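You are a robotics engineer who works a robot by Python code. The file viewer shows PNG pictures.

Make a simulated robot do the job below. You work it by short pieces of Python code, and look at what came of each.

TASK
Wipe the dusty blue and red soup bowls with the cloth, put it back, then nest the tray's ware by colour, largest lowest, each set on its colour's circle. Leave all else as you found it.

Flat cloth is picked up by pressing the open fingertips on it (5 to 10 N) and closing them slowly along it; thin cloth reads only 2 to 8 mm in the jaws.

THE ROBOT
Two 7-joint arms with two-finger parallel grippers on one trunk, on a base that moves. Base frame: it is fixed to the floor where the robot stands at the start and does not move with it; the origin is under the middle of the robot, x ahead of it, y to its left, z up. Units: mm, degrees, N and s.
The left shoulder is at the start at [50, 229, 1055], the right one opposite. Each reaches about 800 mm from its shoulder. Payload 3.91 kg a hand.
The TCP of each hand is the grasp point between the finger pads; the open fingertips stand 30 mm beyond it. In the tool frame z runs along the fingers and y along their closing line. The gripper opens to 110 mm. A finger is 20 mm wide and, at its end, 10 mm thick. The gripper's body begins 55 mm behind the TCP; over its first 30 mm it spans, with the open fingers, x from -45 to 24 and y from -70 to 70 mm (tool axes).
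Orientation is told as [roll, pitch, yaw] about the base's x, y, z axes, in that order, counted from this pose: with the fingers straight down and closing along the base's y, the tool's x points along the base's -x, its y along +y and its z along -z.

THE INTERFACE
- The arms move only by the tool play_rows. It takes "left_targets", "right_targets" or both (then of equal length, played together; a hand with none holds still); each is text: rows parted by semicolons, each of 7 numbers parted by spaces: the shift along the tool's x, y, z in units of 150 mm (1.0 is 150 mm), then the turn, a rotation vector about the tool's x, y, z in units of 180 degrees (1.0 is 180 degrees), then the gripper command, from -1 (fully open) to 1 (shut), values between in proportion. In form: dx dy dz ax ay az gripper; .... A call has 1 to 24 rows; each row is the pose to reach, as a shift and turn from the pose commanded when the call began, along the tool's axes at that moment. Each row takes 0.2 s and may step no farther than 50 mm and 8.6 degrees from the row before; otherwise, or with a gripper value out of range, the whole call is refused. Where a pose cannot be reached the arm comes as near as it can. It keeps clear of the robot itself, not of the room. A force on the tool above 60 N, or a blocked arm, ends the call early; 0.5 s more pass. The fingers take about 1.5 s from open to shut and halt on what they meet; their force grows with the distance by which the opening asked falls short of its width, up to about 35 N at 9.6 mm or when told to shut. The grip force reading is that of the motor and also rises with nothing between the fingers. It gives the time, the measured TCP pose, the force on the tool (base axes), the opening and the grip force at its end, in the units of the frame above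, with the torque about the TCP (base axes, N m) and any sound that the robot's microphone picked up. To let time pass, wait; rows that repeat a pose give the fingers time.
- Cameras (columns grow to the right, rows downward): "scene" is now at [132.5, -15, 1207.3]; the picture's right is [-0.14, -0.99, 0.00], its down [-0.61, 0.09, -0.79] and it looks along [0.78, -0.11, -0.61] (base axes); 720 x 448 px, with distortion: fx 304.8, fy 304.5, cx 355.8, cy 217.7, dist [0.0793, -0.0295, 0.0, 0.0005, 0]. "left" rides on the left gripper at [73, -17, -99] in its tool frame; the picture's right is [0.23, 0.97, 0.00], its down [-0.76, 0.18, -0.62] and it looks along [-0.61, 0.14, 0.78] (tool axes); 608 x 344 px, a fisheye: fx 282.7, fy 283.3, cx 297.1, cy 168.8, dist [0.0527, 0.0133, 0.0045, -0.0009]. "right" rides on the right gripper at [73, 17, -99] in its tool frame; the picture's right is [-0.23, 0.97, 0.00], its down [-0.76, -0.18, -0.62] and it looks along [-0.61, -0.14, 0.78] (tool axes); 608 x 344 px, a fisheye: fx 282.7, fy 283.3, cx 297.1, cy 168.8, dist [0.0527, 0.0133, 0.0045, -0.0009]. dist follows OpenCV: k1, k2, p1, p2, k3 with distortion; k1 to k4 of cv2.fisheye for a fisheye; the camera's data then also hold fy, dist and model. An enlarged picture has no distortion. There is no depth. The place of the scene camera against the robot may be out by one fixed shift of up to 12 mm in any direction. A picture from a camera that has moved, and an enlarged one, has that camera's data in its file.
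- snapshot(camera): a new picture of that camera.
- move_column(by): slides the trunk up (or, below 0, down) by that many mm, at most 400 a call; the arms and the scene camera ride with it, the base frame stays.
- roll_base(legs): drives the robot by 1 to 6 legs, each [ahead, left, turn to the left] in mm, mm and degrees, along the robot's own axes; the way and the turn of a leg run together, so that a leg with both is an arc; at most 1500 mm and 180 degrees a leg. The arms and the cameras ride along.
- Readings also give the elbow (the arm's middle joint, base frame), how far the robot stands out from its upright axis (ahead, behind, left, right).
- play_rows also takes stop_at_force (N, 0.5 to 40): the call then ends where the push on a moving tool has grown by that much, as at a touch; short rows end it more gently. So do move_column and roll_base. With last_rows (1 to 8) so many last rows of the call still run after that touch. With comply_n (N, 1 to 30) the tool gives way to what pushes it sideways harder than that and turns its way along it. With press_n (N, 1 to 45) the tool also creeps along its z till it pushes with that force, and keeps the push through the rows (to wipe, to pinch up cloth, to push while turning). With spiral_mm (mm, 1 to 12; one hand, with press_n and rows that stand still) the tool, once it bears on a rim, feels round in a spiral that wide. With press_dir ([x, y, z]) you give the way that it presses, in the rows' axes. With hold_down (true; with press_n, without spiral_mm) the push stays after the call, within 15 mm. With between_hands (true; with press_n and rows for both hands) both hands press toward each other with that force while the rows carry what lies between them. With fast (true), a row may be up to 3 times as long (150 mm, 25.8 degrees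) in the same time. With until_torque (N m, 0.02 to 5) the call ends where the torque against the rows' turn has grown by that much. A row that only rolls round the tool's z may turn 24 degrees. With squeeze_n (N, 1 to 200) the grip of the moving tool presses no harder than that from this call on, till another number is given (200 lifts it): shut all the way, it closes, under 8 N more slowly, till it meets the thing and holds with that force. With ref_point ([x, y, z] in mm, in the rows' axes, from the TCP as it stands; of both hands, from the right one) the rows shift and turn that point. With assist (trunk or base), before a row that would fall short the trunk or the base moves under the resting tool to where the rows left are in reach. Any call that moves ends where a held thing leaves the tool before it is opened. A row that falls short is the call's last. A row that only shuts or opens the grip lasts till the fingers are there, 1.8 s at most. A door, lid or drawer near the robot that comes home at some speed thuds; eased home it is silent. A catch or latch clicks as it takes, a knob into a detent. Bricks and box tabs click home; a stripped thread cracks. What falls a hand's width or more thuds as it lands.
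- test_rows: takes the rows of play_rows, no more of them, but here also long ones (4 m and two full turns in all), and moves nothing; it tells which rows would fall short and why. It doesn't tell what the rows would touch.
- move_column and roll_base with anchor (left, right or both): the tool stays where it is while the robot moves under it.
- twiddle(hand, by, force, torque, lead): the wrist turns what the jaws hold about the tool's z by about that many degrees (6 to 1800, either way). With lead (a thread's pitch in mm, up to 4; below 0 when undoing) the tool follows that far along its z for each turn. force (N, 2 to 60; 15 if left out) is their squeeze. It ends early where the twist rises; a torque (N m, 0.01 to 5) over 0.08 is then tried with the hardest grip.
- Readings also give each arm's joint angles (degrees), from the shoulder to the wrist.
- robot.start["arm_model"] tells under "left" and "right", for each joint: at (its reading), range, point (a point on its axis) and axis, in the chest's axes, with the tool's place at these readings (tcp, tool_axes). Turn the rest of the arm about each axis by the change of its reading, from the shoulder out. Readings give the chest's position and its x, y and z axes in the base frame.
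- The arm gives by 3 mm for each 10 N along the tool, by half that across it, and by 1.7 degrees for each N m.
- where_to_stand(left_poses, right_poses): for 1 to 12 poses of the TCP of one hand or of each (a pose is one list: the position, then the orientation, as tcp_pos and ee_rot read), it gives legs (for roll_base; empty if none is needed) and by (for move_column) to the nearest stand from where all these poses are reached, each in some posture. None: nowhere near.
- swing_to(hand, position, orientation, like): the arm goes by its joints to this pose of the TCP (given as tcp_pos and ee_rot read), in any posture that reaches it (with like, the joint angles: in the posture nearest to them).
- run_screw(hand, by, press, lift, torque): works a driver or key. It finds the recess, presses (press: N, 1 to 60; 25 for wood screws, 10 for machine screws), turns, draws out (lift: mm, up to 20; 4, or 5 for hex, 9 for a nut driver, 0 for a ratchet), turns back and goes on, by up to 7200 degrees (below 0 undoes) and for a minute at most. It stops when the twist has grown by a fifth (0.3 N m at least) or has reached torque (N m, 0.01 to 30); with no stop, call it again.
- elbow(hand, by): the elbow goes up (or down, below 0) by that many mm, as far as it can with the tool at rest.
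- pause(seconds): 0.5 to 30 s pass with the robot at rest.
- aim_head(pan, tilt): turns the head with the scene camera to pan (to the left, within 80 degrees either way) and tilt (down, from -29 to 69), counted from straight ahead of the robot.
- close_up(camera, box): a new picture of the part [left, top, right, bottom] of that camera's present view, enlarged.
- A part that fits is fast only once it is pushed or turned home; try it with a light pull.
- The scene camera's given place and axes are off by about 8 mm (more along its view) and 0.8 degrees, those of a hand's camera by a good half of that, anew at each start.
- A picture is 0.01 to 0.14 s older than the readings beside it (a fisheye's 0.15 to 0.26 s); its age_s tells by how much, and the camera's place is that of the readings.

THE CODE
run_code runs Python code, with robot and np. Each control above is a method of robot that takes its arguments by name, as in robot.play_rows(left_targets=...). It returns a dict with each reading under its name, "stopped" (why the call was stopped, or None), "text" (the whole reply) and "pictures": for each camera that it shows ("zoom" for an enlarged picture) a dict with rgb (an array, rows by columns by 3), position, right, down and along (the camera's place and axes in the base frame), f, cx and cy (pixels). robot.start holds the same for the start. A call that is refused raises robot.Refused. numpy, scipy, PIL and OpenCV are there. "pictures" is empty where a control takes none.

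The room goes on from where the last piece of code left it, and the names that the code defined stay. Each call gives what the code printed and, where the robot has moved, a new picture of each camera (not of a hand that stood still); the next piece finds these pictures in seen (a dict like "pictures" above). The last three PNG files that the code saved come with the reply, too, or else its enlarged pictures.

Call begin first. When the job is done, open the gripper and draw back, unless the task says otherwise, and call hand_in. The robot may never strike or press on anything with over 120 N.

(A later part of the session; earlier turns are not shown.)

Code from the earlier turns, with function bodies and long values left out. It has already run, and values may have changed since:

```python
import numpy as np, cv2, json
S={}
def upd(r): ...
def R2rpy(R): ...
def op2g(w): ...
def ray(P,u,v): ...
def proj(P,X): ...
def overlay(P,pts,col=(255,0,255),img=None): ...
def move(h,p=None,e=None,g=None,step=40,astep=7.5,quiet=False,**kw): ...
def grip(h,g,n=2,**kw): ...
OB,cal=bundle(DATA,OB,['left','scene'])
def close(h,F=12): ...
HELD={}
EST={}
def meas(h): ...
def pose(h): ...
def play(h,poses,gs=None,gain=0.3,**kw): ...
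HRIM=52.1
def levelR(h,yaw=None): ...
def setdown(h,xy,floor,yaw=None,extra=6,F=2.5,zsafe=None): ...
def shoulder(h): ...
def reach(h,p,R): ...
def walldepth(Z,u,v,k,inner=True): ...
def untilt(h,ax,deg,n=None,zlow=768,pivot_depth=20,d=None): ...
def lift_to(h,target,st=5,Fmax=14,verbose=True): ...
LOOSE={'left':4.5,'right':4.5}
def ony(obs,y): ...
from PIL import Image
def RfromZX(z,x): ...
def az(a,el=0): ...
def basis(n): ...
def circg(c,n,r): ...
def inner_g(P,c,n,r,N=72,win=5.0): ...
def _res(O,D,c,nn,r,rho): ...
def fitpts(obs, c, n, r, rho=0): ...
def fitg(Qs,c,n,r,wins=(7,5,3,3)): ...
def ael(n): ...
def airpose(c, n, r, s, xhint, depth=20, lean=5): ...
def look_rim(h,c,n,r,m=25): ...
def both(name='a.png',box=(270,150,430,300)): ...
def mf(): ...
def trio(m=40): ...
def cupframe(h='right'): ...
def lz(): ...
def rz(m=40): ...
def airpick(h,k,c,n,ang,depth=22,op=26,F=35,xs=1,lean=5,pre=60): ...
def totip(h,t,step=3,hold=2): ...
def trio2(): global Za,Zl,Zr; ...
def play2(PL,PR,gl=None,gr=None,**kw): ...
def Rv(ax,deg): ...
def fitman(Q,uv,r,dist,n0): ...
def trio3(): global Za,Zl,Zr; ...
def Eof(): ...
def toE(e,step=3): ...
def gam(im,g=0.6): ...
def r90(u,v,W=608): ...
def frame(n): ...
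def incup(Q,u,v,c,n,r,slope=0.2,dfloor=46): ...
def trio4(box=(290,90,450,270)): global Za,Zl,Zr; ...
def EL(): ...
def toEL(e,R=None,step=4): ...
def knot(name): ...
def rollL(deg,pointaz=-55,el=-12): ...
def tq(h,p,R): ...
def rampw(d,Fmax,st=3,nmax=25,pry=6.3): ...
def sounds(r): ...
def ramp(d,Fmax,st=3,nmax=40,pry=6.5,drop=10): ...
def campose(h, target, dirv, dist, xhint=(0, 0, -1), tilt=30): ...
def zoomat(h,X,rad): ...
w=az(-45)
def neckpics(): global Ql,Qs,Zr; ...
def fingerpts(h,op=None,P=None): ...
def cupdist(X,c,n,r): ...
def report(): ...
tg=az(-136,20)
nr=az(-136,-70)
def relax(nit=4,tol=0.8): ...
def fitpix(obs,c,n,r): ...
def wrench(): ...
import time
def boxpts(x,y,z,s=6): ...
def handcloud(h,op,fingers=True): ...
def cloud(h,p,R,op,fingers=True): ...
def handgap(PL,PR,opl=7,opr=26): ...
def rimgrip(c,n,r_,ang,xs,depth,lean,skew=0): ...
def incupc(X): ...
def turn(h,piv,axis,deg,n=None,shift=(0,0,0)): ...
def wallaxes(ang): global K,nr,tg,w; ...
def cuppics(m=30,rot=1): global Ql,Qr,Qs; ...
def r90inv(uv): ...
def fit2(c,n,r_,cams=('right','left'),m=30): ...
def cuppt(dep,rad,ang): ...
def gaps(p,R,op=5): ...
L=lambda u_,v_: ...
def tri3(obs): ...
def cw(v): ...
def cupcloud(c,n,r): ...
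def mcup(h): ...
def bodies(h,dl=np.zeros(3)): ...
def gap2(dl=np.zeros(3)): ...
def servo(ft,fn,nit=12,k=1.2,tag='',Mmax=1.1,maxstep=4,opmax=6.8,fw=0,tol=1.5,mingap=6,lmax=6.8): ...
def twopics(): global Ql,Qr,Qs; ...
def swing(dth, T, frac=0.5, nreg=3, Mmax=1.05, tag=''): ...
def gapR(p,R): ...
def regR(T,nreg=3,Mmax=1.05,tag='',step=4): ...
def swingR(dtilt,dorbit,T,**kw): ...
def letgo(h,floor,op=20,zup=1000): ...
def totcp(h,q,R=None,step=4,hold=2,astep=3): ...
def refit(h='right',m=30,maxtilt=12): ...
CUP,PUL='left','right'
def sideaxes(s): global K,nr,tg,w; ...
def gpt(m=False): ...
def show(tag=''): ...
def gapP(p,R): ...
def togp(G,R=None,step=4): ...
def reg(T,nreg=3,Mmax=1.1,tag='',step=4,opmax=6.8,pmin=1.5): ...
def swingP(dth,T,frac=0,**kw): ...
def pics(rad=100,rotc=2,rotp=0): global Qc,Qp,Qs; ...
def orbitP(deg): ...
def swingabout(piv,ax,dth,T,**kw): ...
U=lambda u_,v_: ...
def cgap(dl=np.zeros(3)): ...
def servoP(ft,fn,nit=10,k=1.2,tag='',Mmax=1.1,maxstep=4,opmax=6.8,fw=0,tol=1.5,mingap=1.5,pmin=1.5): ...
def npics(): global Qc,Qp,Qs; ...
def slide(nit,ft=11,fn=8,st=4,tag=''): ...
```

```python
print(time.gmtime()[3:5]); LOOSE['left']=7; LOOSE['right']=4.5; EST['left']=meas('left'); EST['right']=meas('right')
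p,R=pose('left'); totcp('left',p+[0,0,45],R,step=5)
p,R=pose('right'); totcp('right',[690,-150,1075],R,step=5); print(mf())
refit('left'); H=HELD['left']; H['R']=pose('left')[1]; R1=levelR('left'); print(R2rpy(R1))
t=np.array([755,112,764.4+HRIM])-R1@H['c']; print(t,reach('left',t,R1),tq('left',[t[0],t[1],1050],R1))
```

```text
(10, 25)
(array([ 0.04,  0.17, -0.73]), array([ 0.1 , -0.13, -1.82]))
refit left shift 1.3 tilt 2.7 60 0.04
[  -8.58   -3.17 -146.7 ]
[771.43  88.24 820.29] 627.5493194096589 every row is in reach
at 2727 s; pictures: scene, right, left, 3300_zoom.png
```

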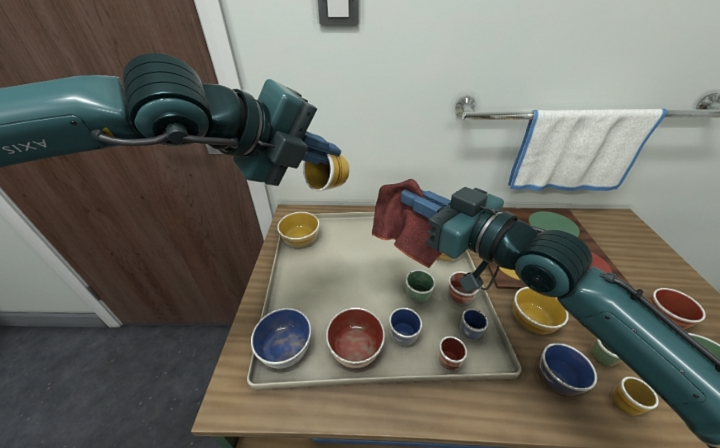

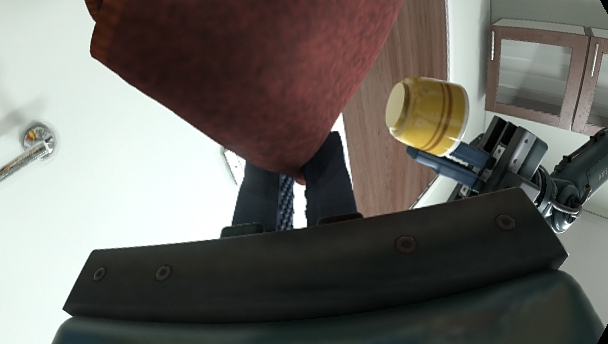

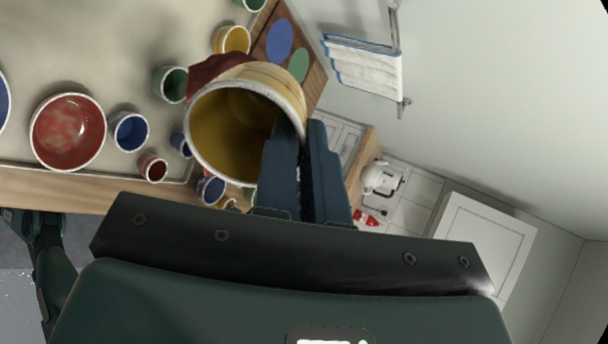

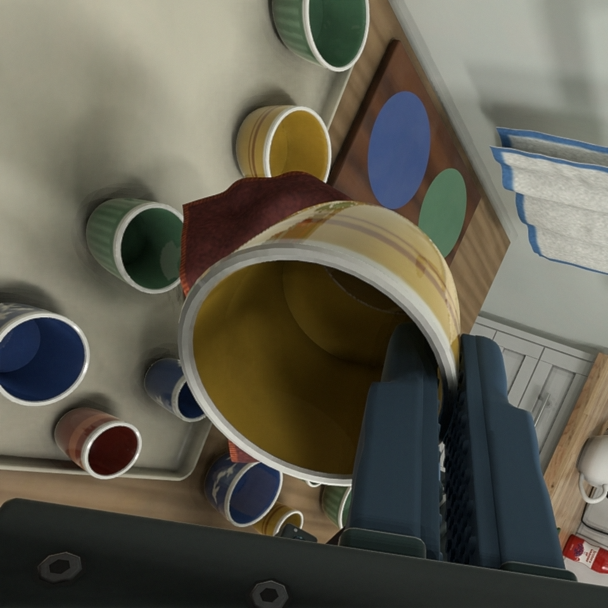

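```python
R1=levelR('left',yaw=170); r=move('left',[700,105,1080],R1,step=15,astep=6); print(S['left_joint angles'])
R1=levelR('left',yaw=105); t=np.array([755,110,764.4+HRIM])-R1@H['c']; print(t,reach('left',t,R1))
ok=setdown('left',[755,110],764.4,yaw=105,zsafe=950); print(ok)
if ok: letgo('left',764.4,zup=1050)
```

```text
left p=[699.3, 104.0, 1080.7] rot=[-8.4, -3.4, 169.8] F=[0.1, 0.6, -0.6] open=4.8 gf=35.2
[104.7, 25.5, -104.5, 77.6, -79.6, 93.0, 39.5]
[727.28 101.86 820.29] 537.3954653206675
set down: z 823.9 expected 820.3 touch [0.0, -0.6, -0.5]
True
bearing [-0.25  0.33  2.38]
Y4 [755.01 109.5  818.    30.51] [754.76 110.26 818.    30.95] 61 0.06
at 2746 s; pictures: scene, left
```

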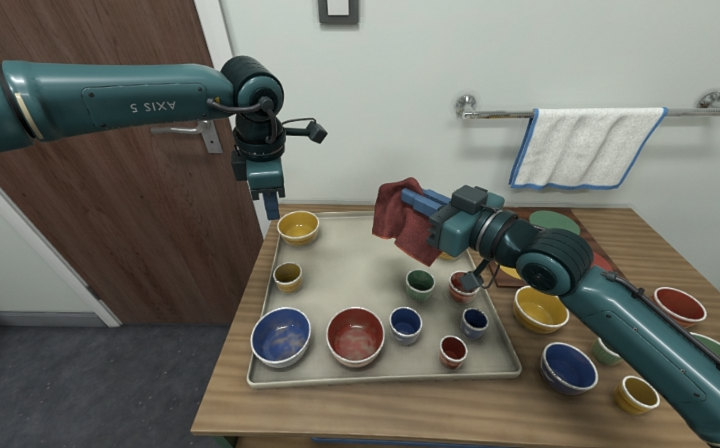

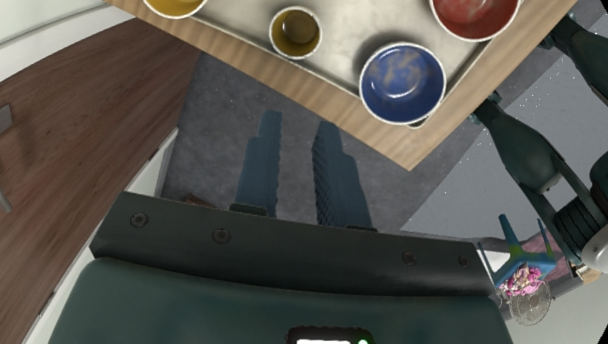

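```python
move('left',[640,190,1060],step=20,quiet=True)
p,R=pose('right'); Rn=RfromZX(az(42,-85),az(222)); print(tq('right',[690,-70,1090],Rn)); totcp('right',[690,-70,1090],Rn,step=4,astep=3); print(S['right_joint angles'])
upd(robot.pause(seconds=2)); p,R=pose('right'); turn('right',p,[0,0,1],100,n=36); print(S['right_joint angles'],mf()); upd(robot.pause(seconds=3))
tgt=pose('right')[0]+[0,0,-85]
p,R=campose('left',tgt,az(-62,-5),290,xhint=(0,0,1)); print(p,tq('left',p,R)); 
Qs=zoomat('scene',tgt,120); Image.fromarray(gam(Qs['rgb'])).save('a.png')
```

```text
every row is in reach
[78.7, 9.3, -60.8, 76.2, 69.6, -108.0, 17.6]
[84.6, 8.8, -70.0, 67.7, 82.5, -105.1, -84.5] (array([-0.18, -0.12,  0.05]), array([ 0.06, -0.19, -1.5 ]))
[ 595.97   70.64 1005.95] every row is in reach
at 2769 s; pictures: scene, right, left, a.png
```

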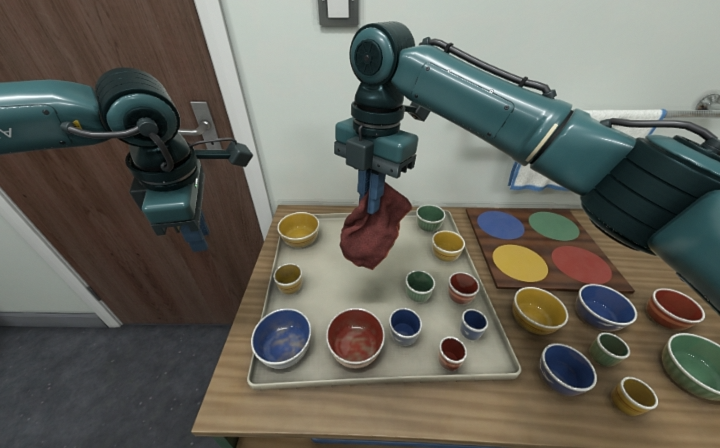

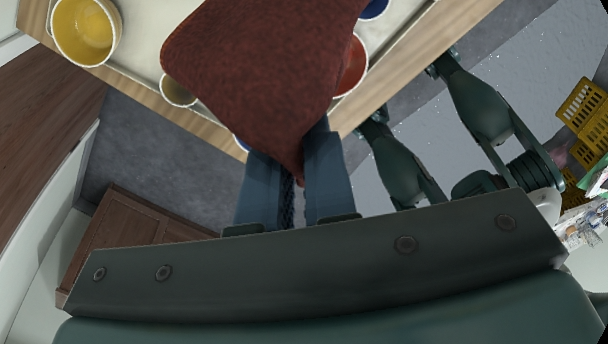

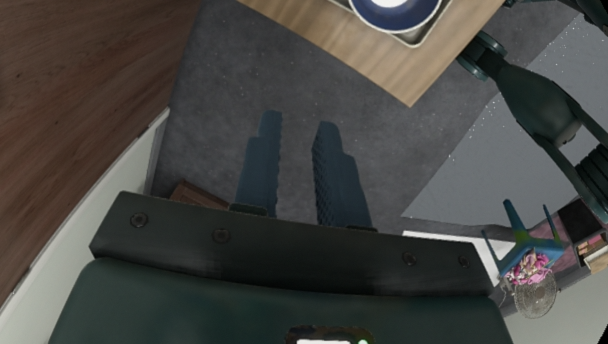

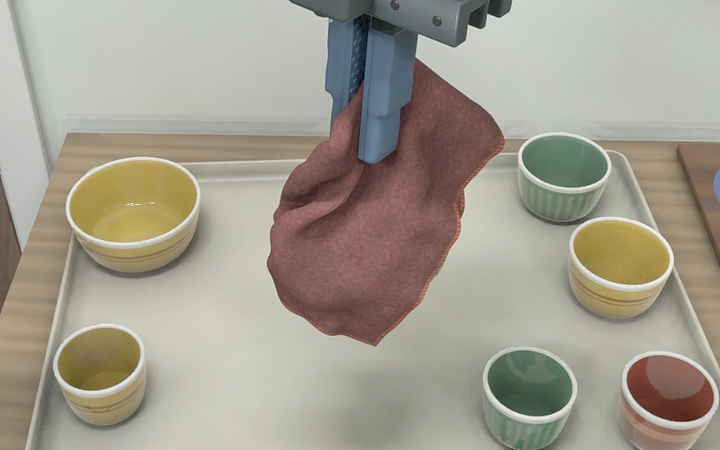

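```python
p,R=campose('left',tgt+[10,0,10],az(-78,-12),300,xhint=(0,0,1)); print(p,reach('left',p,R),tq('left',p,R))
r=move('left',p,R,g=-1,step=15,astep=6); print(S['left_joint angles'])
Q1=zoomat('left',tgt+[10,0,10],105); Image.fromarray(gam(Q1['rgb'])).save('a.png')
```

```text
[ 646.63   99.33 1038.54] 474.3868740930109 every row is in reach
left p=[645.3, 99.8, 1038.5] rot=[-179.5, 71.8, -77.1] F=[0.2, 1.3, -0.2] open=109.9 gf=0.0
[38.7, 51.7, -61.8, 86.3, 5.7, 57.4, -123.9]
at 2774 s; pictures: scene, left, a.png
```

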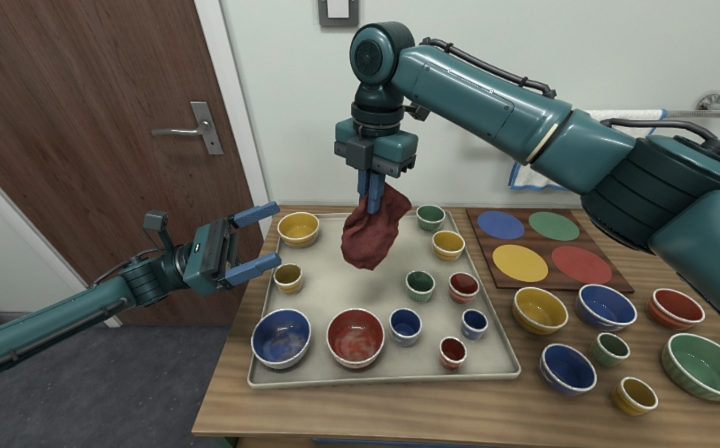

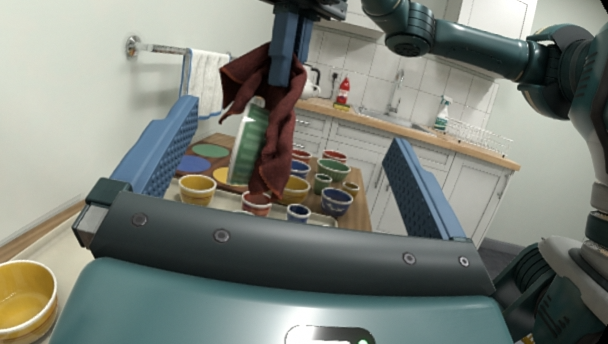

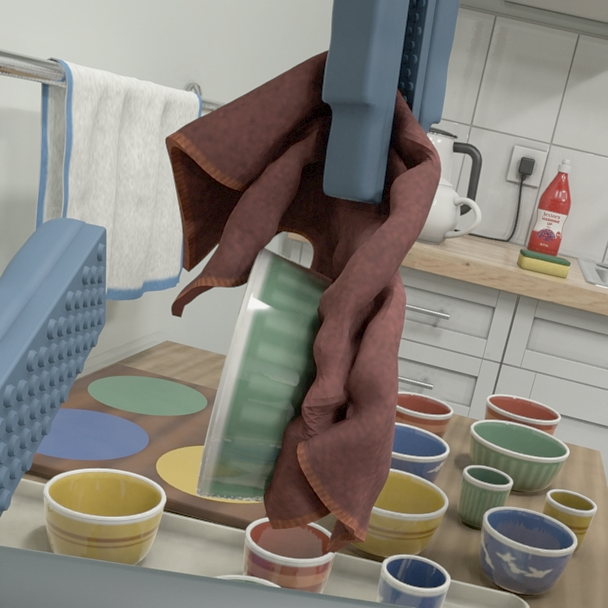

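```python
p,R=pose('right'); turn('right',p,[0,0,1],82,n=30,shift=[-20,-10,0]); print(S['right_joint angles']); upd(robot.pause(seconds=5))
tgt=pose('right')[0]+[0,10,-80]
Q1=zoomat('left',tgt,105); Image.fromarray(gam(Q1['rgb'])).save('a.png')
Qs=zoomat('scene',tgt,110); Image.fromarray(gam(Qs['rgb'])).save('b.png')
```

```text
[89.3, 10.8, -79.7, 73.1, 87.9, -104.4, -161.5]
at 2786 s; pictures: scene, right, a.png, b.png
```

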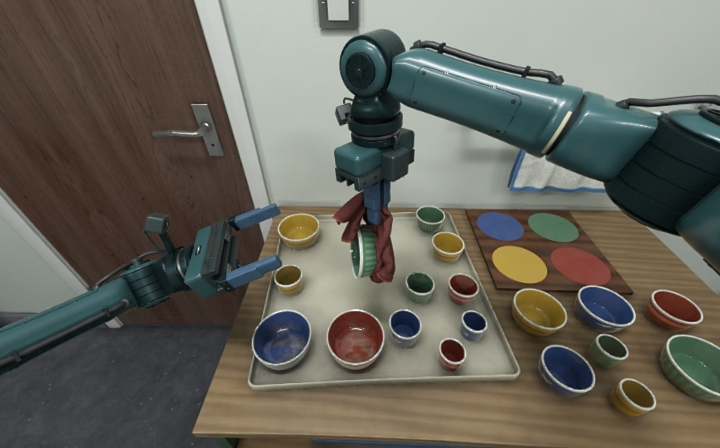

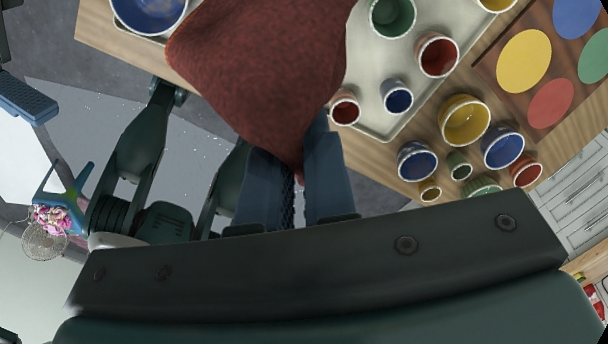

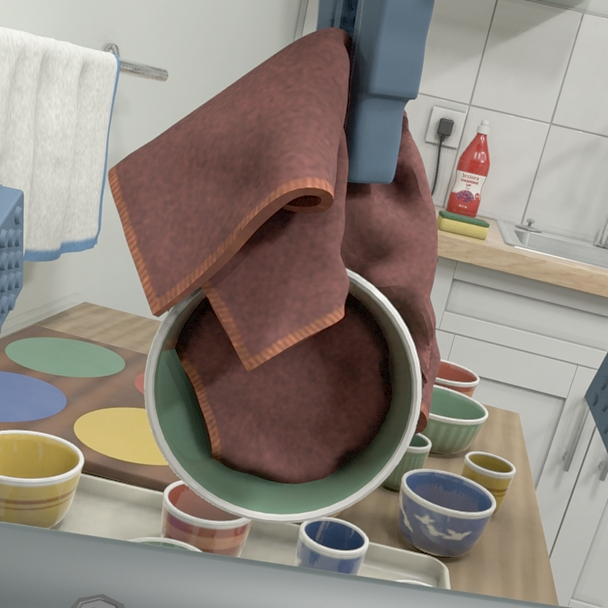

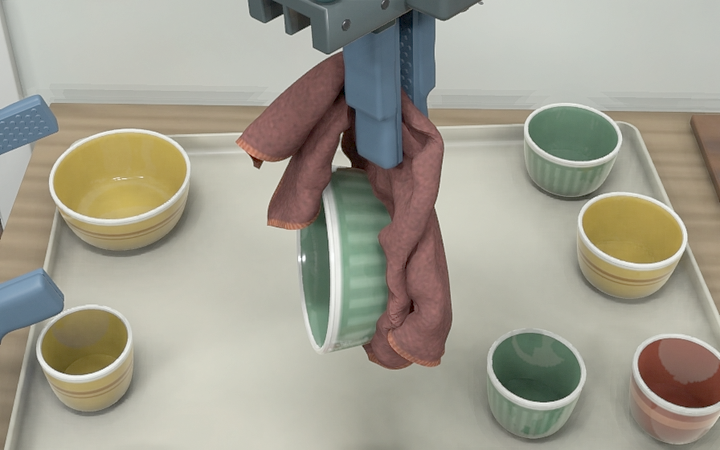

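```python
uv1=[(360,283),(395,322),(415,380),(410,435),(375,482),(320,512),(260,515),(200,492),(162,445),(151,385),(165,335)]
uvs=[(328,190),(333,240),(333,300),(326,347),(315,340),(304,290),(301,240)]
o,d=ray(Q1,283,388); cG2,nG2,e=fitpix([(Q1,uv1),(Qs,uvs)],o+d*280,az(88,5),46.5); print(cG2,ael(nG2),e)
t,Rg=rimgrip(cG2,nG2,46.5,38,-1,20,8); print(t,R2rpy(Rg),reach('left',t-70*Rg[:,2],Rg),handgap((t,Rg),pose('right'),24,7),tq('left',t-70*Rg[:,2],Rg))
r=move('left',t-70*Rg[:,2],Rg,g=op2g(24),step=12,astep=6); print(S['left_joint angles']); upd(robot.pause(seconds=1))
Q=look_rim('left',cG2,nG2,46.5,m=25); c1,n1,N,e=fitg([Q],cG2,nG2,46.5,wins=(12,8,5,3)); print(c1,ael(n1),N,e)
Image.fromarray(gam(np.ascontiguousarray(np.rot90(overlay(Q,circg(c1,n1,46.5)),1)))).save('a.png')
```

```text
[669.18 -48.1  984.37] [98.2  6.2] 1.4840363079986831
[ 639.35  -46.56 1022.72] [  74.17   37.74 -176.56] 395.24634578802164 23.784694863505354 every row is in reach
left p=[624.6, 20.5, 1038.1] rot=[74.3, 38.0, -176.5] F=[-0.2, 0.6, 1.3] open=24.7 gf=0.0
[74.1, 55.6, -98.8, 106.7, -3.7, 22.2, -56.7]
[663.16 -42.74 989.08] [109.2   5.5] 55 0.10307219901669451
at 2790 s; pictures: scene, left, a.png
```

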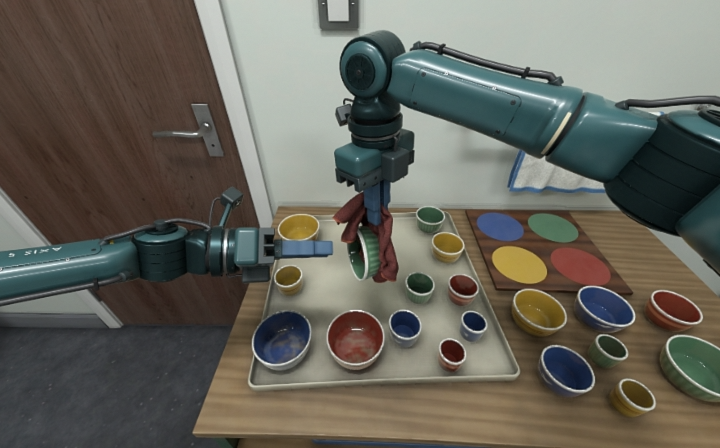

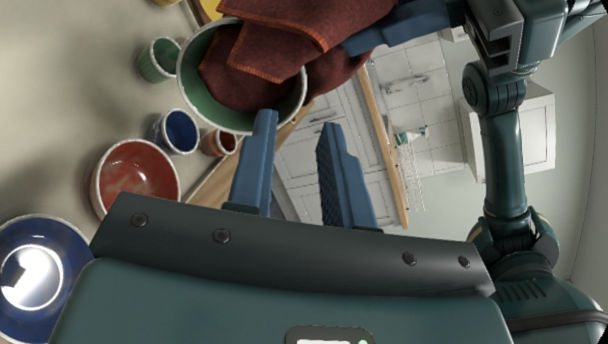

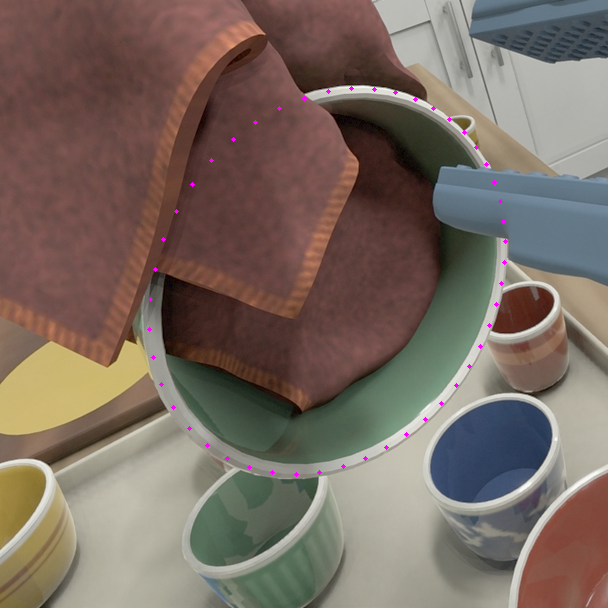

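```python
cG2,nG2=c1,n1; t,Rg=rimgrip(cG2,nG2,46.5,42,-1,20,8)
move('left',t-32*Rg[:,2],Rg,step=8,quiet=True); upd(robot.pause(seconds=1))
c1,n1,QQ=fit2(cG2,nG2,46.5,cams=('left','scene'),m=20); assert np.linalg.norm(c1-cG2)<9
Q=look_rim('left',c1,n1,46.5,m=20); c2,n2,N,e=fitg([Q],c1,n1,46.5,wins=(5,3)); print(c2,ael(n2),N,e)
cG2,nG2=(c2,n2) if e<0.12 else (c1,n1); t,Rg=rimgrip(cG2,nG2,46.5,42,-1,20,8); print('gap',handgap((t,Rg),pose('right'),24,7))
totcp('left',t,Rg,step=4); close('left',35)
p,R=pose('left'); HELD['left']={'k':'G2','c':R.T@(cG2-p),'n':R.T@nG2,'p':p,'R':R}; refit('left'); print(mf(),HELD['left']['c'],HELD['left']['n'])
c,n=cupframe('left'); Q=look_rim('left',c,n,46.5,m=25); Image.fromarray(gam(np.ascontiguousarray(np.rot90(Q['rgb'],1)))).save('a.png')
Qs=zoomat('scene',c-25*n+[0,0,30],95); Image.fromarray(gam(Qs['rgb'])).save('b.png')
```

```text
fit [660.17 -44.71 989.16] [114.4   5.3] 64 0.14
[660.29 -44.43 989.54] [114.    5.5] 53 0.1127867807970071
gap 23.45708776833306
left p=[629.0, -51.8, 1023.9] rot=[74.7, 41.5, -161.0] F=[0.8, 0.1, 0.3] open=3.2 gf=35.4
refit left shift 7.0 tilt 1.8 52 0.07
(array([-0.08,  0.28, -0.04]), array([-0.37, -0.11, -0.18])) [  1.81 -43.46  22.76] [ 0.02 -0.17 -0.99]
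at 2798 s; pictures: scene, left, a.png, b.png
```

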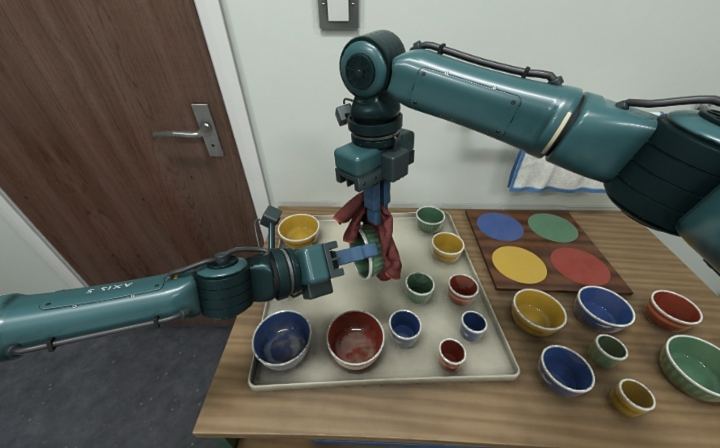

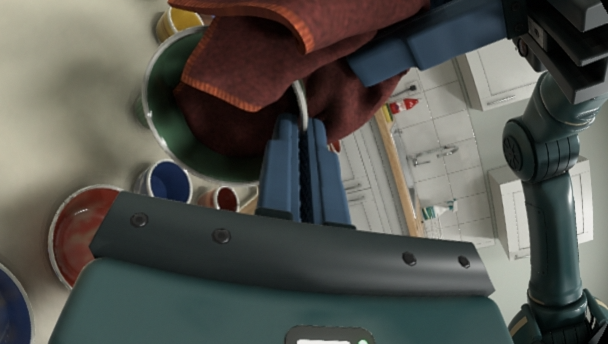

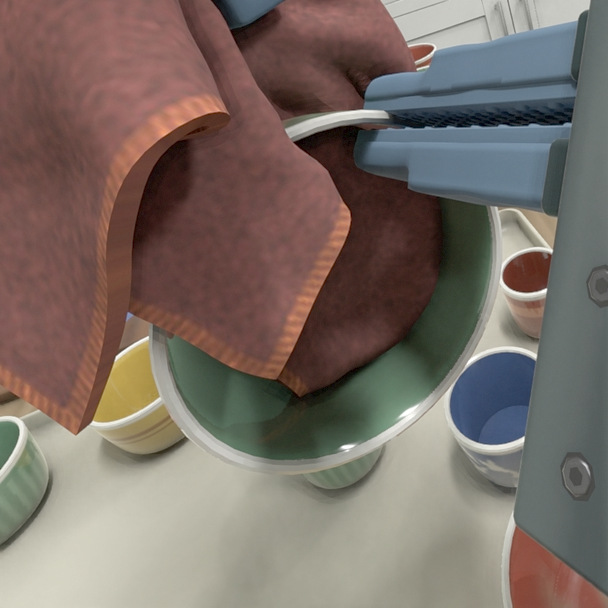

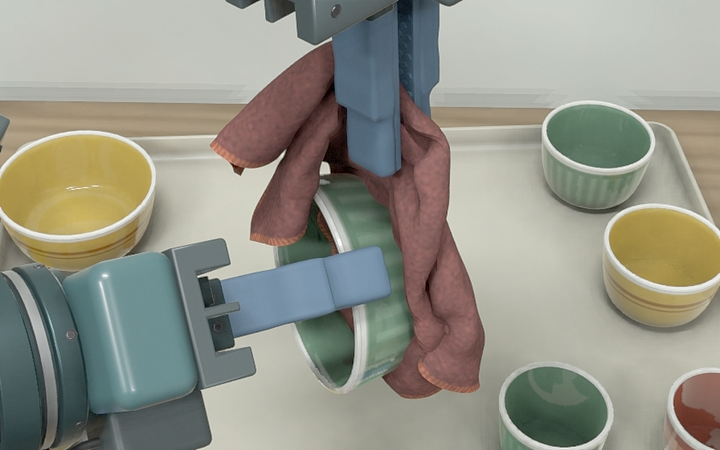

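```python
grip('left',op2g(17),n=3); p,R=pose('left'); totcp('left',p+R[:,2]*9.5,R,step=3); close('left',35)
H=HELD['left']; H['c']=H['c']-[0,0,9]; refit('left'); print(mf(),H['c'],H['n'])
c,n=cupframe('left'); Q=look_rim('left',c,n,46.5,m=25); Image.fromarray(gam(np.ascontiguousarray(np.rot90(Q['rgb'],1)))).save('a.png')
Qs=zoomat('scene',c-25*n+[0,0,30],75); Image.fromarray(gam(Qs['rgb'])).save('b.png')
```

```text
left p=[633.3, -58.4, 1022.6] rot=[74.6, 41.5, -161.2] F=[1.0, 0.0, -0.2] open=3.3 gf=35.3
refit left shift 0.6 tilt 2.1 53 0.10
(array([ 0.02,  0.11, -0.05]), array([ 0.06, -0.15, -0.13])) [  1.64 -43.3   14.3 ] [-0.02 -0.18 -0.98]
at 2804 s; pictures: scene, left, a.png, b.png
```

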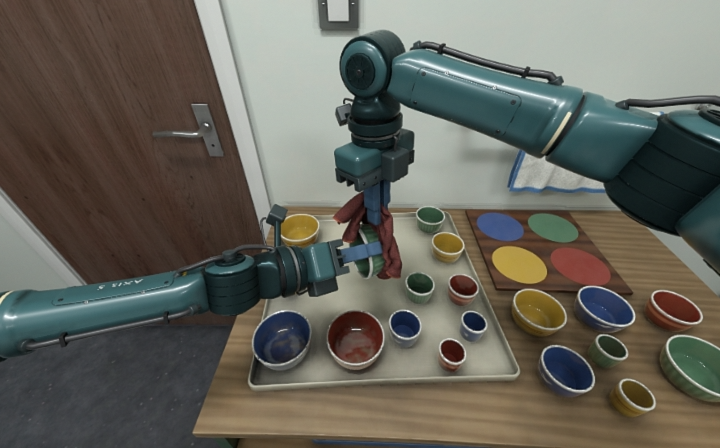

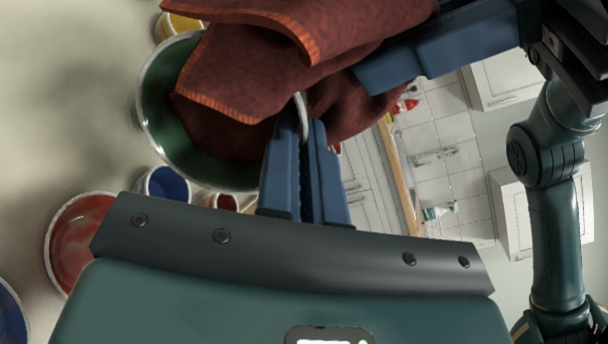

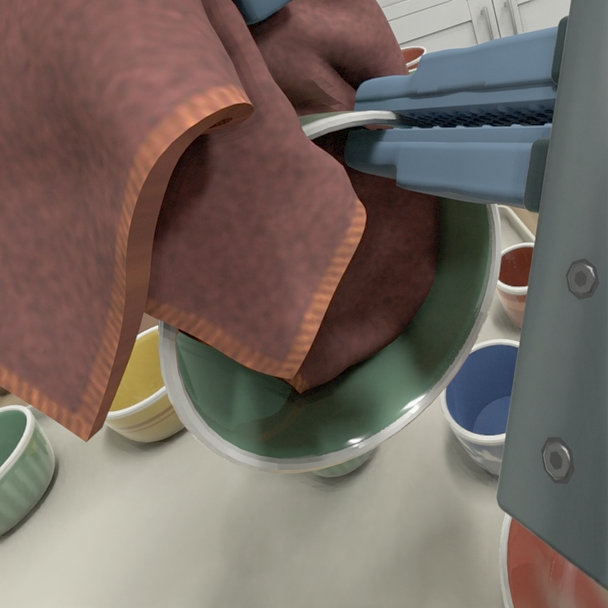

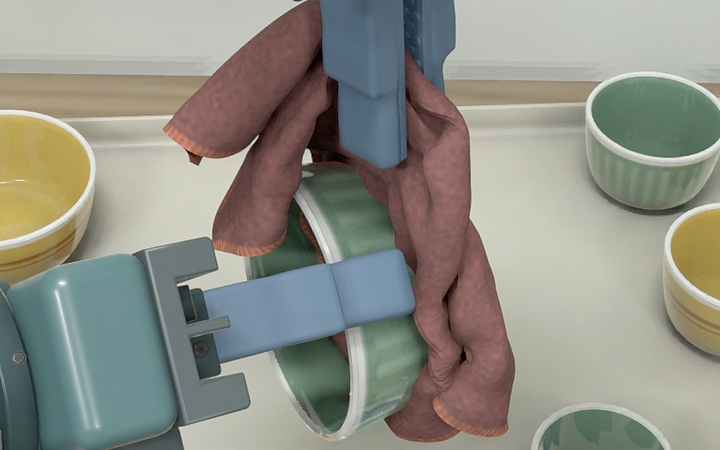

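```python
c,n=cupframe('left'); p,R=pose('right'); totcp('right',p-n*38+[0,0,-6],R,step=4); print(mf())
p,R=pose('right'); turn('right',p,[0,0,1],-110,n=30); print(mf())
grip('right',op2g(40),n=3); p,R=pose('right'); totcp('right',p+[0,-20,55],R,step=6); print(S['right_joint angles'])
p,R=pose('right'); move('right',[660,-250,1100],RfromZX(az(80,-60),az(200)),step=15,astep=6,quiet=True); print(S['right_joint angles'])
H=HELD['left']; Rn=rollL(100,-80,-30); cdes=np.array([690,70,1080.]); print(tq('left',cdes-Rn@H['c'],Rn)); totcp('left',cdes-Rn@H['c'],Rn,step=5); print(S['left_joint angles'])
r=move('right',[640,-200,1040],RfromZX(az(70,10),az(160,50)),g=-1,step=15,astep=6); print(S['right_joint angles']); upd(robot.pause(seconds=1))
cl,nl=cupframe('left'); tgt=cl-50*nl+[0,0,-45]
Q1=zoomat('right',tgt,115); Image.fromarray(gam(Q1['rgb'])).save('a.png')
Qs=zoomat('scene',tgt,115); Image.fromarray(gam(Qs['rgb'])).save('b.png')
```

```text
(array([ 2.45, -3.49,  1.49]), array([-2.3 ,  3.54, -2.99]))
(array([ 1.15, -1.47,  0.02]), array([-1.06,  1.76, -1.52]))
[88.0, 21.1, -70.2, 77.6, 88.4, -105.3, -57.2]
[72.5, 53.0, -61.9, 97.4, 99.7, -81.6, 25.4]
every row is in reach
[118.7, 44.5, -134.6, 96.0, 0.9, 36.1, -10.7]
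right p=[640.5, -201.0, 1041.3] rot=[105.4, 48.4, -8.5] F=[0.2, 0.1, 0.1] open=109.8 gf=0.0
[14.6, 41.4, -25.5, 96.0, 145.6, -47.5, 42.3]
at 2836 s; pictures: scene, right, left, a.png, b.png
```

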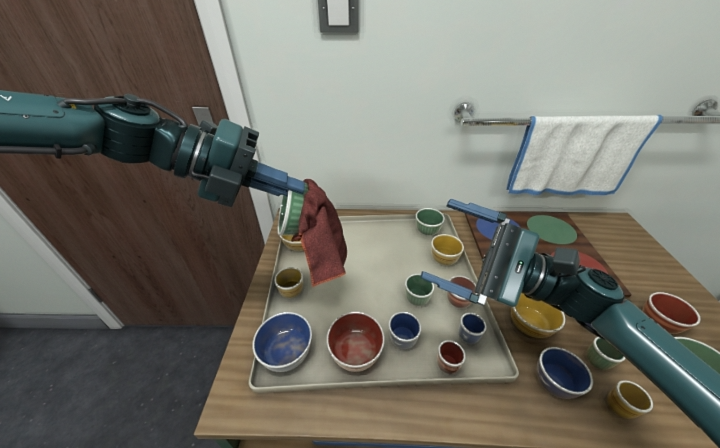

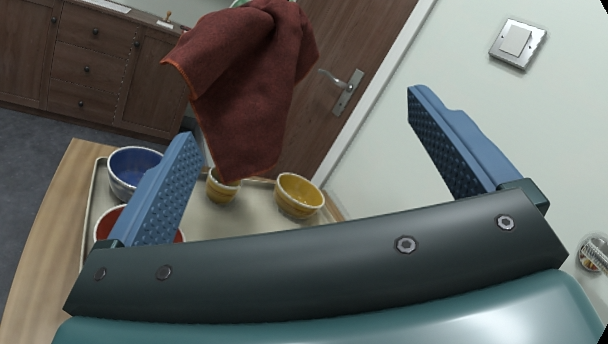

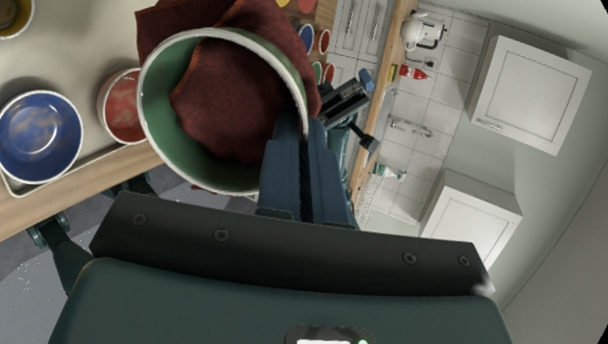

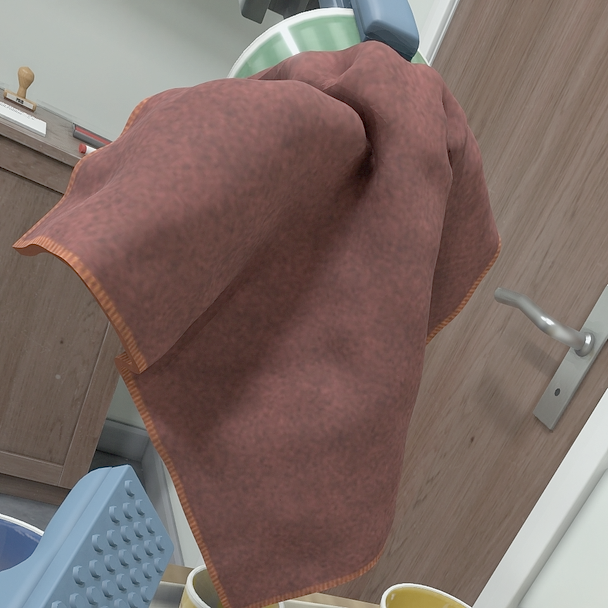

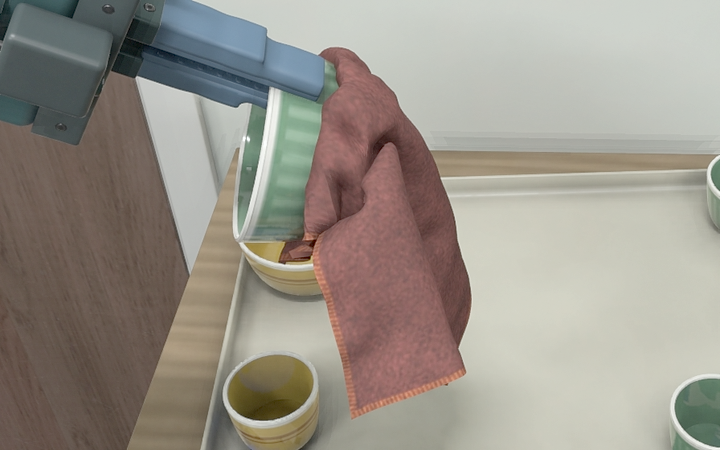

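```python
import inspect
print(pose('left'), pose('right'))
```

```text
(array([ 682.54,   59.75, 1123.83]), array([[ 0.98, -0.09,  0.15],
       [ 0.09, -0.52, -0.85],
       [ 0.15,  0.85, -0.5 ]])) (array([ 640.15, -200.3 , 1040.39]), array([[-0.66,  0.68,  0.34],
       [ 0.1 , -0.37,  0.93],
       [ 0.75,  0.64,  0.17]]))
at 2836 s; pictures: none, as the robot has not moved
```

```python
X,res=tri3([(Q1,(16,245)),(Qs,(354,417))]); print(X,res)
X2,res2=tri3([(Q1,(140,372)),(Qs,(465,372))]); print(X2,res2)
Image.fromarray(gam(Qs['rgb'])).save('a.png'); Image.fromarray(gam(Q1['rgb'])).save('b.png')
c,n=cupframe('left'); print(c,n)
Qc=look_rim('left',c-10*n,n,OB['G2'][3],m=60); Image.fromarray(gam(Qc['rgb'])).save('c.png')
```

```text
[ 590.21   16.87 1001.05] [0.5, 0.5]
[628.65 -30.79 988.02] [1.0, 1.0]
[ 690.   70. 1080.] [-0.15  0.93  0.34]
at 2836 s; pictures: a.png, b.png, c.png
```

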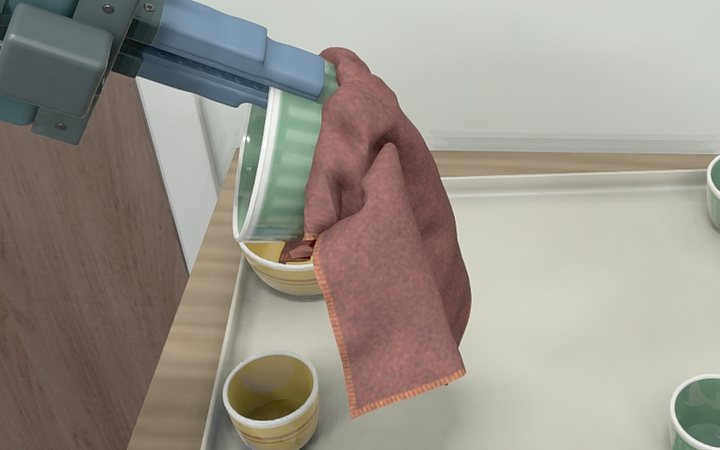

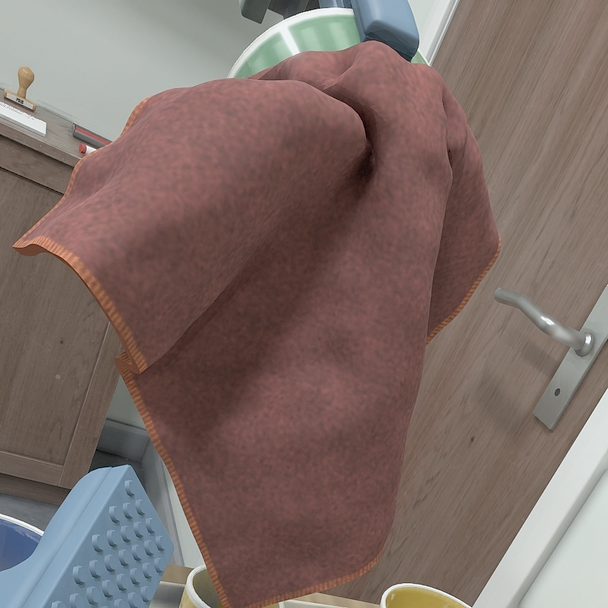

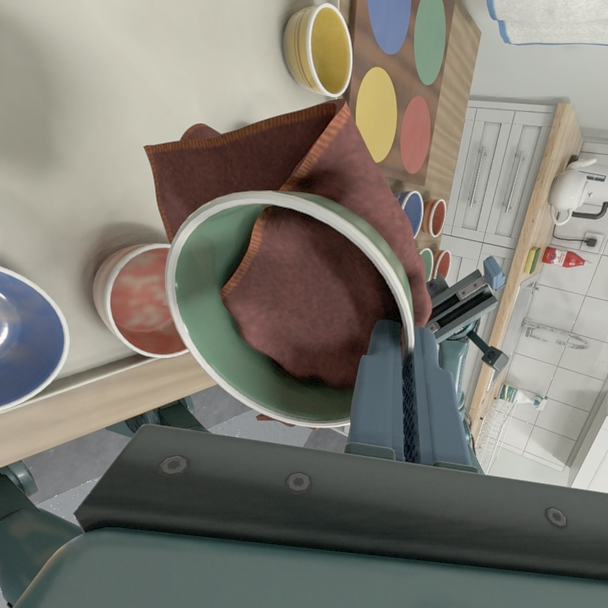

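```python
BR,res=tri3([(Q1,(230,607)),(Qc,(145,147))]); print('BR',BR,res)
FRc,res=tri3([(Q1,(16,245)),(Qc,(345,100)),(Qs,(354,417))]); print('FR',FRc,res)
F2,res=tri3([(Q1,(118,358)),(Qc,(322,103))]); print('fold2',F2,res)
print(proj(Qc,np.array([X2,BR])),proj(Qs,np.array([BR,F2])))
print(shoulder('left'),shoulder('right'))
Q2=zoomat('right',[660,-10,960],110); Image.fromarray(gam(Q2['rgb'])).save('a.png')
Qs2=zoomat('scene',[660,-10,960],70); Image.fromarray(gam(Qs2['rgb'])).save('b.png')
print(proj(Q2,np.array([BR,F2,X2,FRc])),proj(Qs2,np.array([BR,F2,X2,FRc])))
```

```text
BR [724.73  -1.23 880.04] [17.2, 17.2]
FR [ 657.91   12.51 1008.38] [68.6, 122.6, 58.6]
fold2 [ 700.37   -8.41 1002.08] [76.6, 76.6]
[[291.59 340.69]
 [138.93 173.41]] [[426.77 361.74]
 [426.05 245.49]]
[ 217.5   177.42 1238.4 ] [ 215.9  -280.57 1238.4 ]
[[394.06 483.71]
 [454.42 254.76]
 [269.36 250.63]
 [350.25 183.91]] [[361.33 235.45]
 [360.13  42.08]
 [424.71 249.14]
 [279.14 126.12]]
at 2836 s; pictures: a.png, b.png
```

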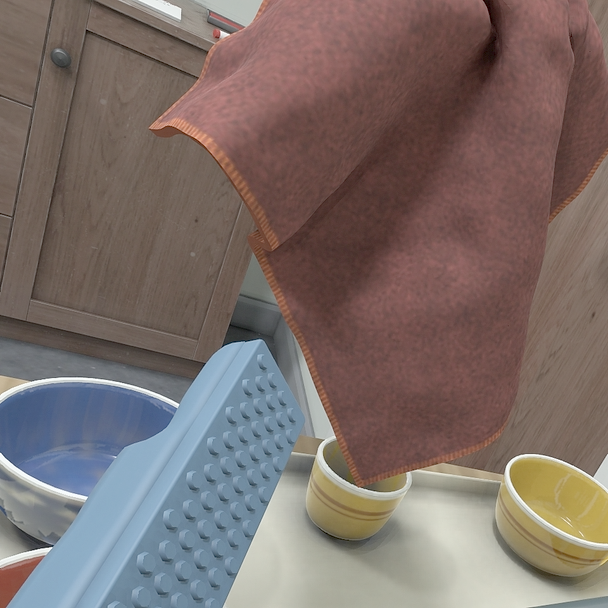

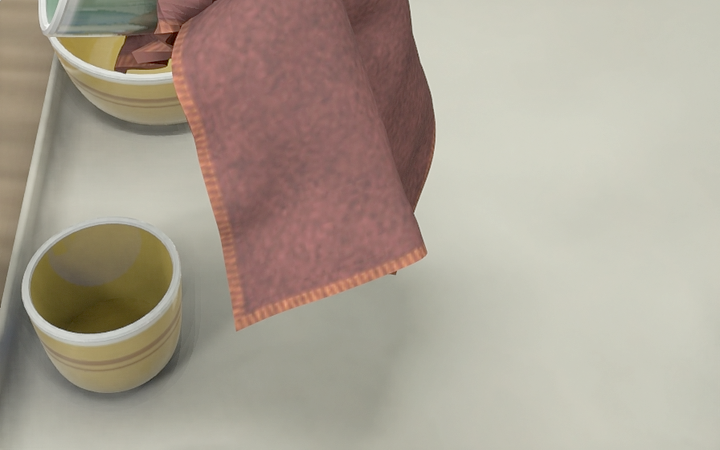

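```python
BR,res=tri3([(Q2,(360,484)),(Qs2,(394,274))]); print('BR',BR,res)
R=RfromZX(az(88,-12),[0.7,0,0.7]); p=np.array([735,-175,985.])
print(reach('right',p,R), S['right_joints'] if 'right_joints' in S else [k for k in S])
r=move('right',p,R)
Q3=zoomat('right',[710,10,970],125); Image.fromarray(gam(Q3['rgb'])).save('a.png'); print(proj(Q3,np.array([BR,X,X2])))
```

```text
BR [701.84 -14.65 886.29] [0.1, 0.1]
561.2045028510298 ['stopped', 'time_s', 'left_tcp_pos', 'left_ee_rot', 'left_force', 'left_torque', 'left_opening', 'left_grasp_force', 'left_joint angles', 'left_elbow', 'right_tcp_pos', 'right_ee_rot', 'right_force', 'right_torque', 'right_opening', 'right_grasp_force', 'right_joint angles', 'right_elbow', 'trunk travel left (down, up)', 'robot x, y, heading', 'stands out', 'chest position', 'chest axes', 'head pan, tilt', 'arm_model', "right joints allow a turn about the tool's z of", "left joints allow a turn about the tool's z of", 'taken', 'left_mean force', 'right_mean force', 'left hand out of reach, approached as far as the arm can', 'stopped in row 8 (left hand)', 'stopped in row 7 (left hand)', 'stopped in row 6 (left hand)', 'right hand out of reach, approached as far as the arm can', 'stops so far', 'stopped in leg 1', 'stopped in row 7 (right hand)', 'stopped in row 2 (left hand)', 'stopped in row 9 (right hand)', 'stopped in row 10 (right hand)', 'stopped in row 5 (left hand)', 'stopped in row 10 (left hand)', 'stopped in row 4 (right hand)']
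right p=[733.4, -175.7, 983.9] rot=[-73.1, 43.2, -170.2] F=[-0.4, 0.2, 0.6] open=109.8 gf=0.0
[[463.64 375.87]
 [152.81 431.34]
 [201.3  438.62]]
at 2839 s; pictures: scene, right, a.png
```

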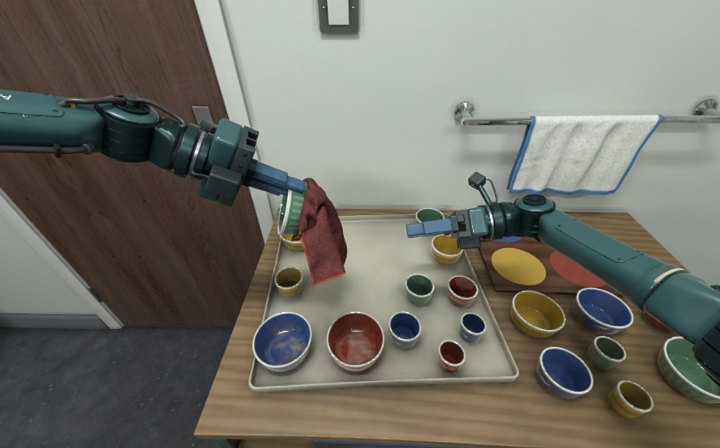

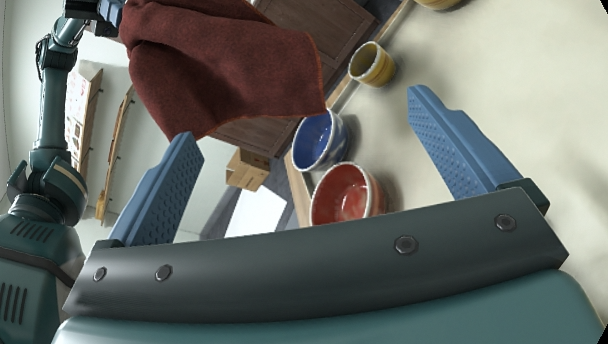

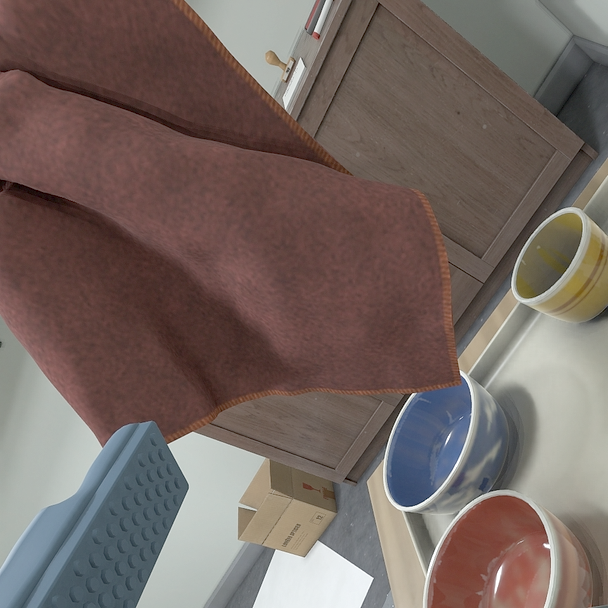

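```python
FB,res=tri3([(Q3,(420,192)),(Q2,(500,432)),(Qc,(200,127))]); print('fold back',FB,res)
BR,res=tri3([(Q2,(360,484)),(Qs2,(394,274)),(Q3,(461,384))]); print('BR',BR,res)
o1,d1=ray(Q3,175,0); o2,d2=ray(Q3,350,172); nn=np.cross(d1,d2)
for uv in [(145,147),(345,100)]:
    o,d=ray(Qc,*uv); t_=((o1-o)@nn)/(d@nn); print(uv,o+t_*d)
FL,res=tri3([(Q1,(499,238)),(Qc,(345,100))]); print('FL',FL,res)
print(S['left_joint angles'],S['right_joint angles'])
```

```text
fold back [757.35  -9.54 938.29] [10.7, 10.3, 1.8]
BR [700.06 -16.11 887.23] [1.1, 1.5, 2.1]
(145, 147) [741.76  33.31 948.98]
(345, 100) [ 768.17   30.34 1070.55]
FL [ 767.18   36.58 1075.25] [0.1, 0.1]
[118.6, 44.5, -134.6, 96.0, 0.9, 36.1, -10.8] [54.7, 32.2, -61.3, 54.8, 142.3, -69.0, 128.9]
at 2839 s; pictures: none, as the robot has not moved
```

```python
c,n=cupframe('left'); p,R=pose('left'); s0=(p-c); s0-=n*(s0@n); s0/=np.linalg.norm(s0); e2=np.cross(n,s0); print(s0,e2)
def wallhit(Q,uv,r=46.5):
    o,d=ray(Q,*uv); ts=np.arange(50,300,0.5); P=o+ts[:,None]*d; v=P-c; dep=-(v@n); rad=np.linalg.norm(v+dep[:,None]*n,axis=1)
    ins=(dep>0)&(dep<52)&(rad<r-2-0.19*dep); i=np.where(ins)[0][-1]; return round(dep[i]),round(np.degrees(np.arctan2(v[i]@e2,v[i]@s0))),round(rad[i])
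for uv in [(265,210),(222,292),(240,335),(290,372),(340,388)]: print(uv,wallhit(Qc,uv))
print(proj(Qc,np.array([BR,FB,X,X2,[742,33,949]])))
```

```text
[-0.14 -0.36  0.92] [0.98 0.09 0.19]
(265, 210) (26, 125, 39)
(222, 292) (23, -171, 40)
(240, 335) (23, -141, 40)
(290, 372) (25, -100, 40)
(340, 388) (20, -60, 41)
[[172.86 215.32]
 [202.42 125.21]
 [257.84 414.79]
 [291.59 340.69]
 [145.55 146.54]]
at 2839 s; pictures: none, as the robot has not moved
```

```python
r=move('right',[600,-190,975],RfromZX(az(45,-5),[0,0,1]))
p,R=pose('left'); r=move('left',p+[0,-30,90],R,step=12)
print(S['left_joint angles'],S['right_joint angles'])
robot.pause(seconds=1)
Bn=BR+[0,-30,90]
Q4=zoomat('right',Bn+[0,0,45],80); Image.fromarray(gam(Q4['rgb'])).save('a.png'); print(proj(Q4,np.array([Bn])))
Qs4=zoomat('scene',Bn+[0,0,55],90); Image.fromarray(gam(Qs4['rgb'])).save('b.png'); print(proj(Qs4,np.array([Bn])))
```

```text
right p=[598.7, -191.5, 976.1] rot=[2.0, 84.9, -133.5] F=[0.2, 0.0, 1.0] open=109.8 gf=0.1
left p=[680.6, 29.7, 1214.1] rot=[59.4, 8.7, -174.8] F=[-0.8, -0.2, -1.9] open=2.9 gf=34.8
[127.0, 41.5, -129.7, 95.0, -4.3, 39.3, 5.3] [0.9, 50.7, -34.2, 117.2, 127.0, -2.7, 93.4]
[[359.89 333.59]]
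[[362.61 323.63]]
at 2844 s; pictures: scene, right, left, a.png, b.png
```

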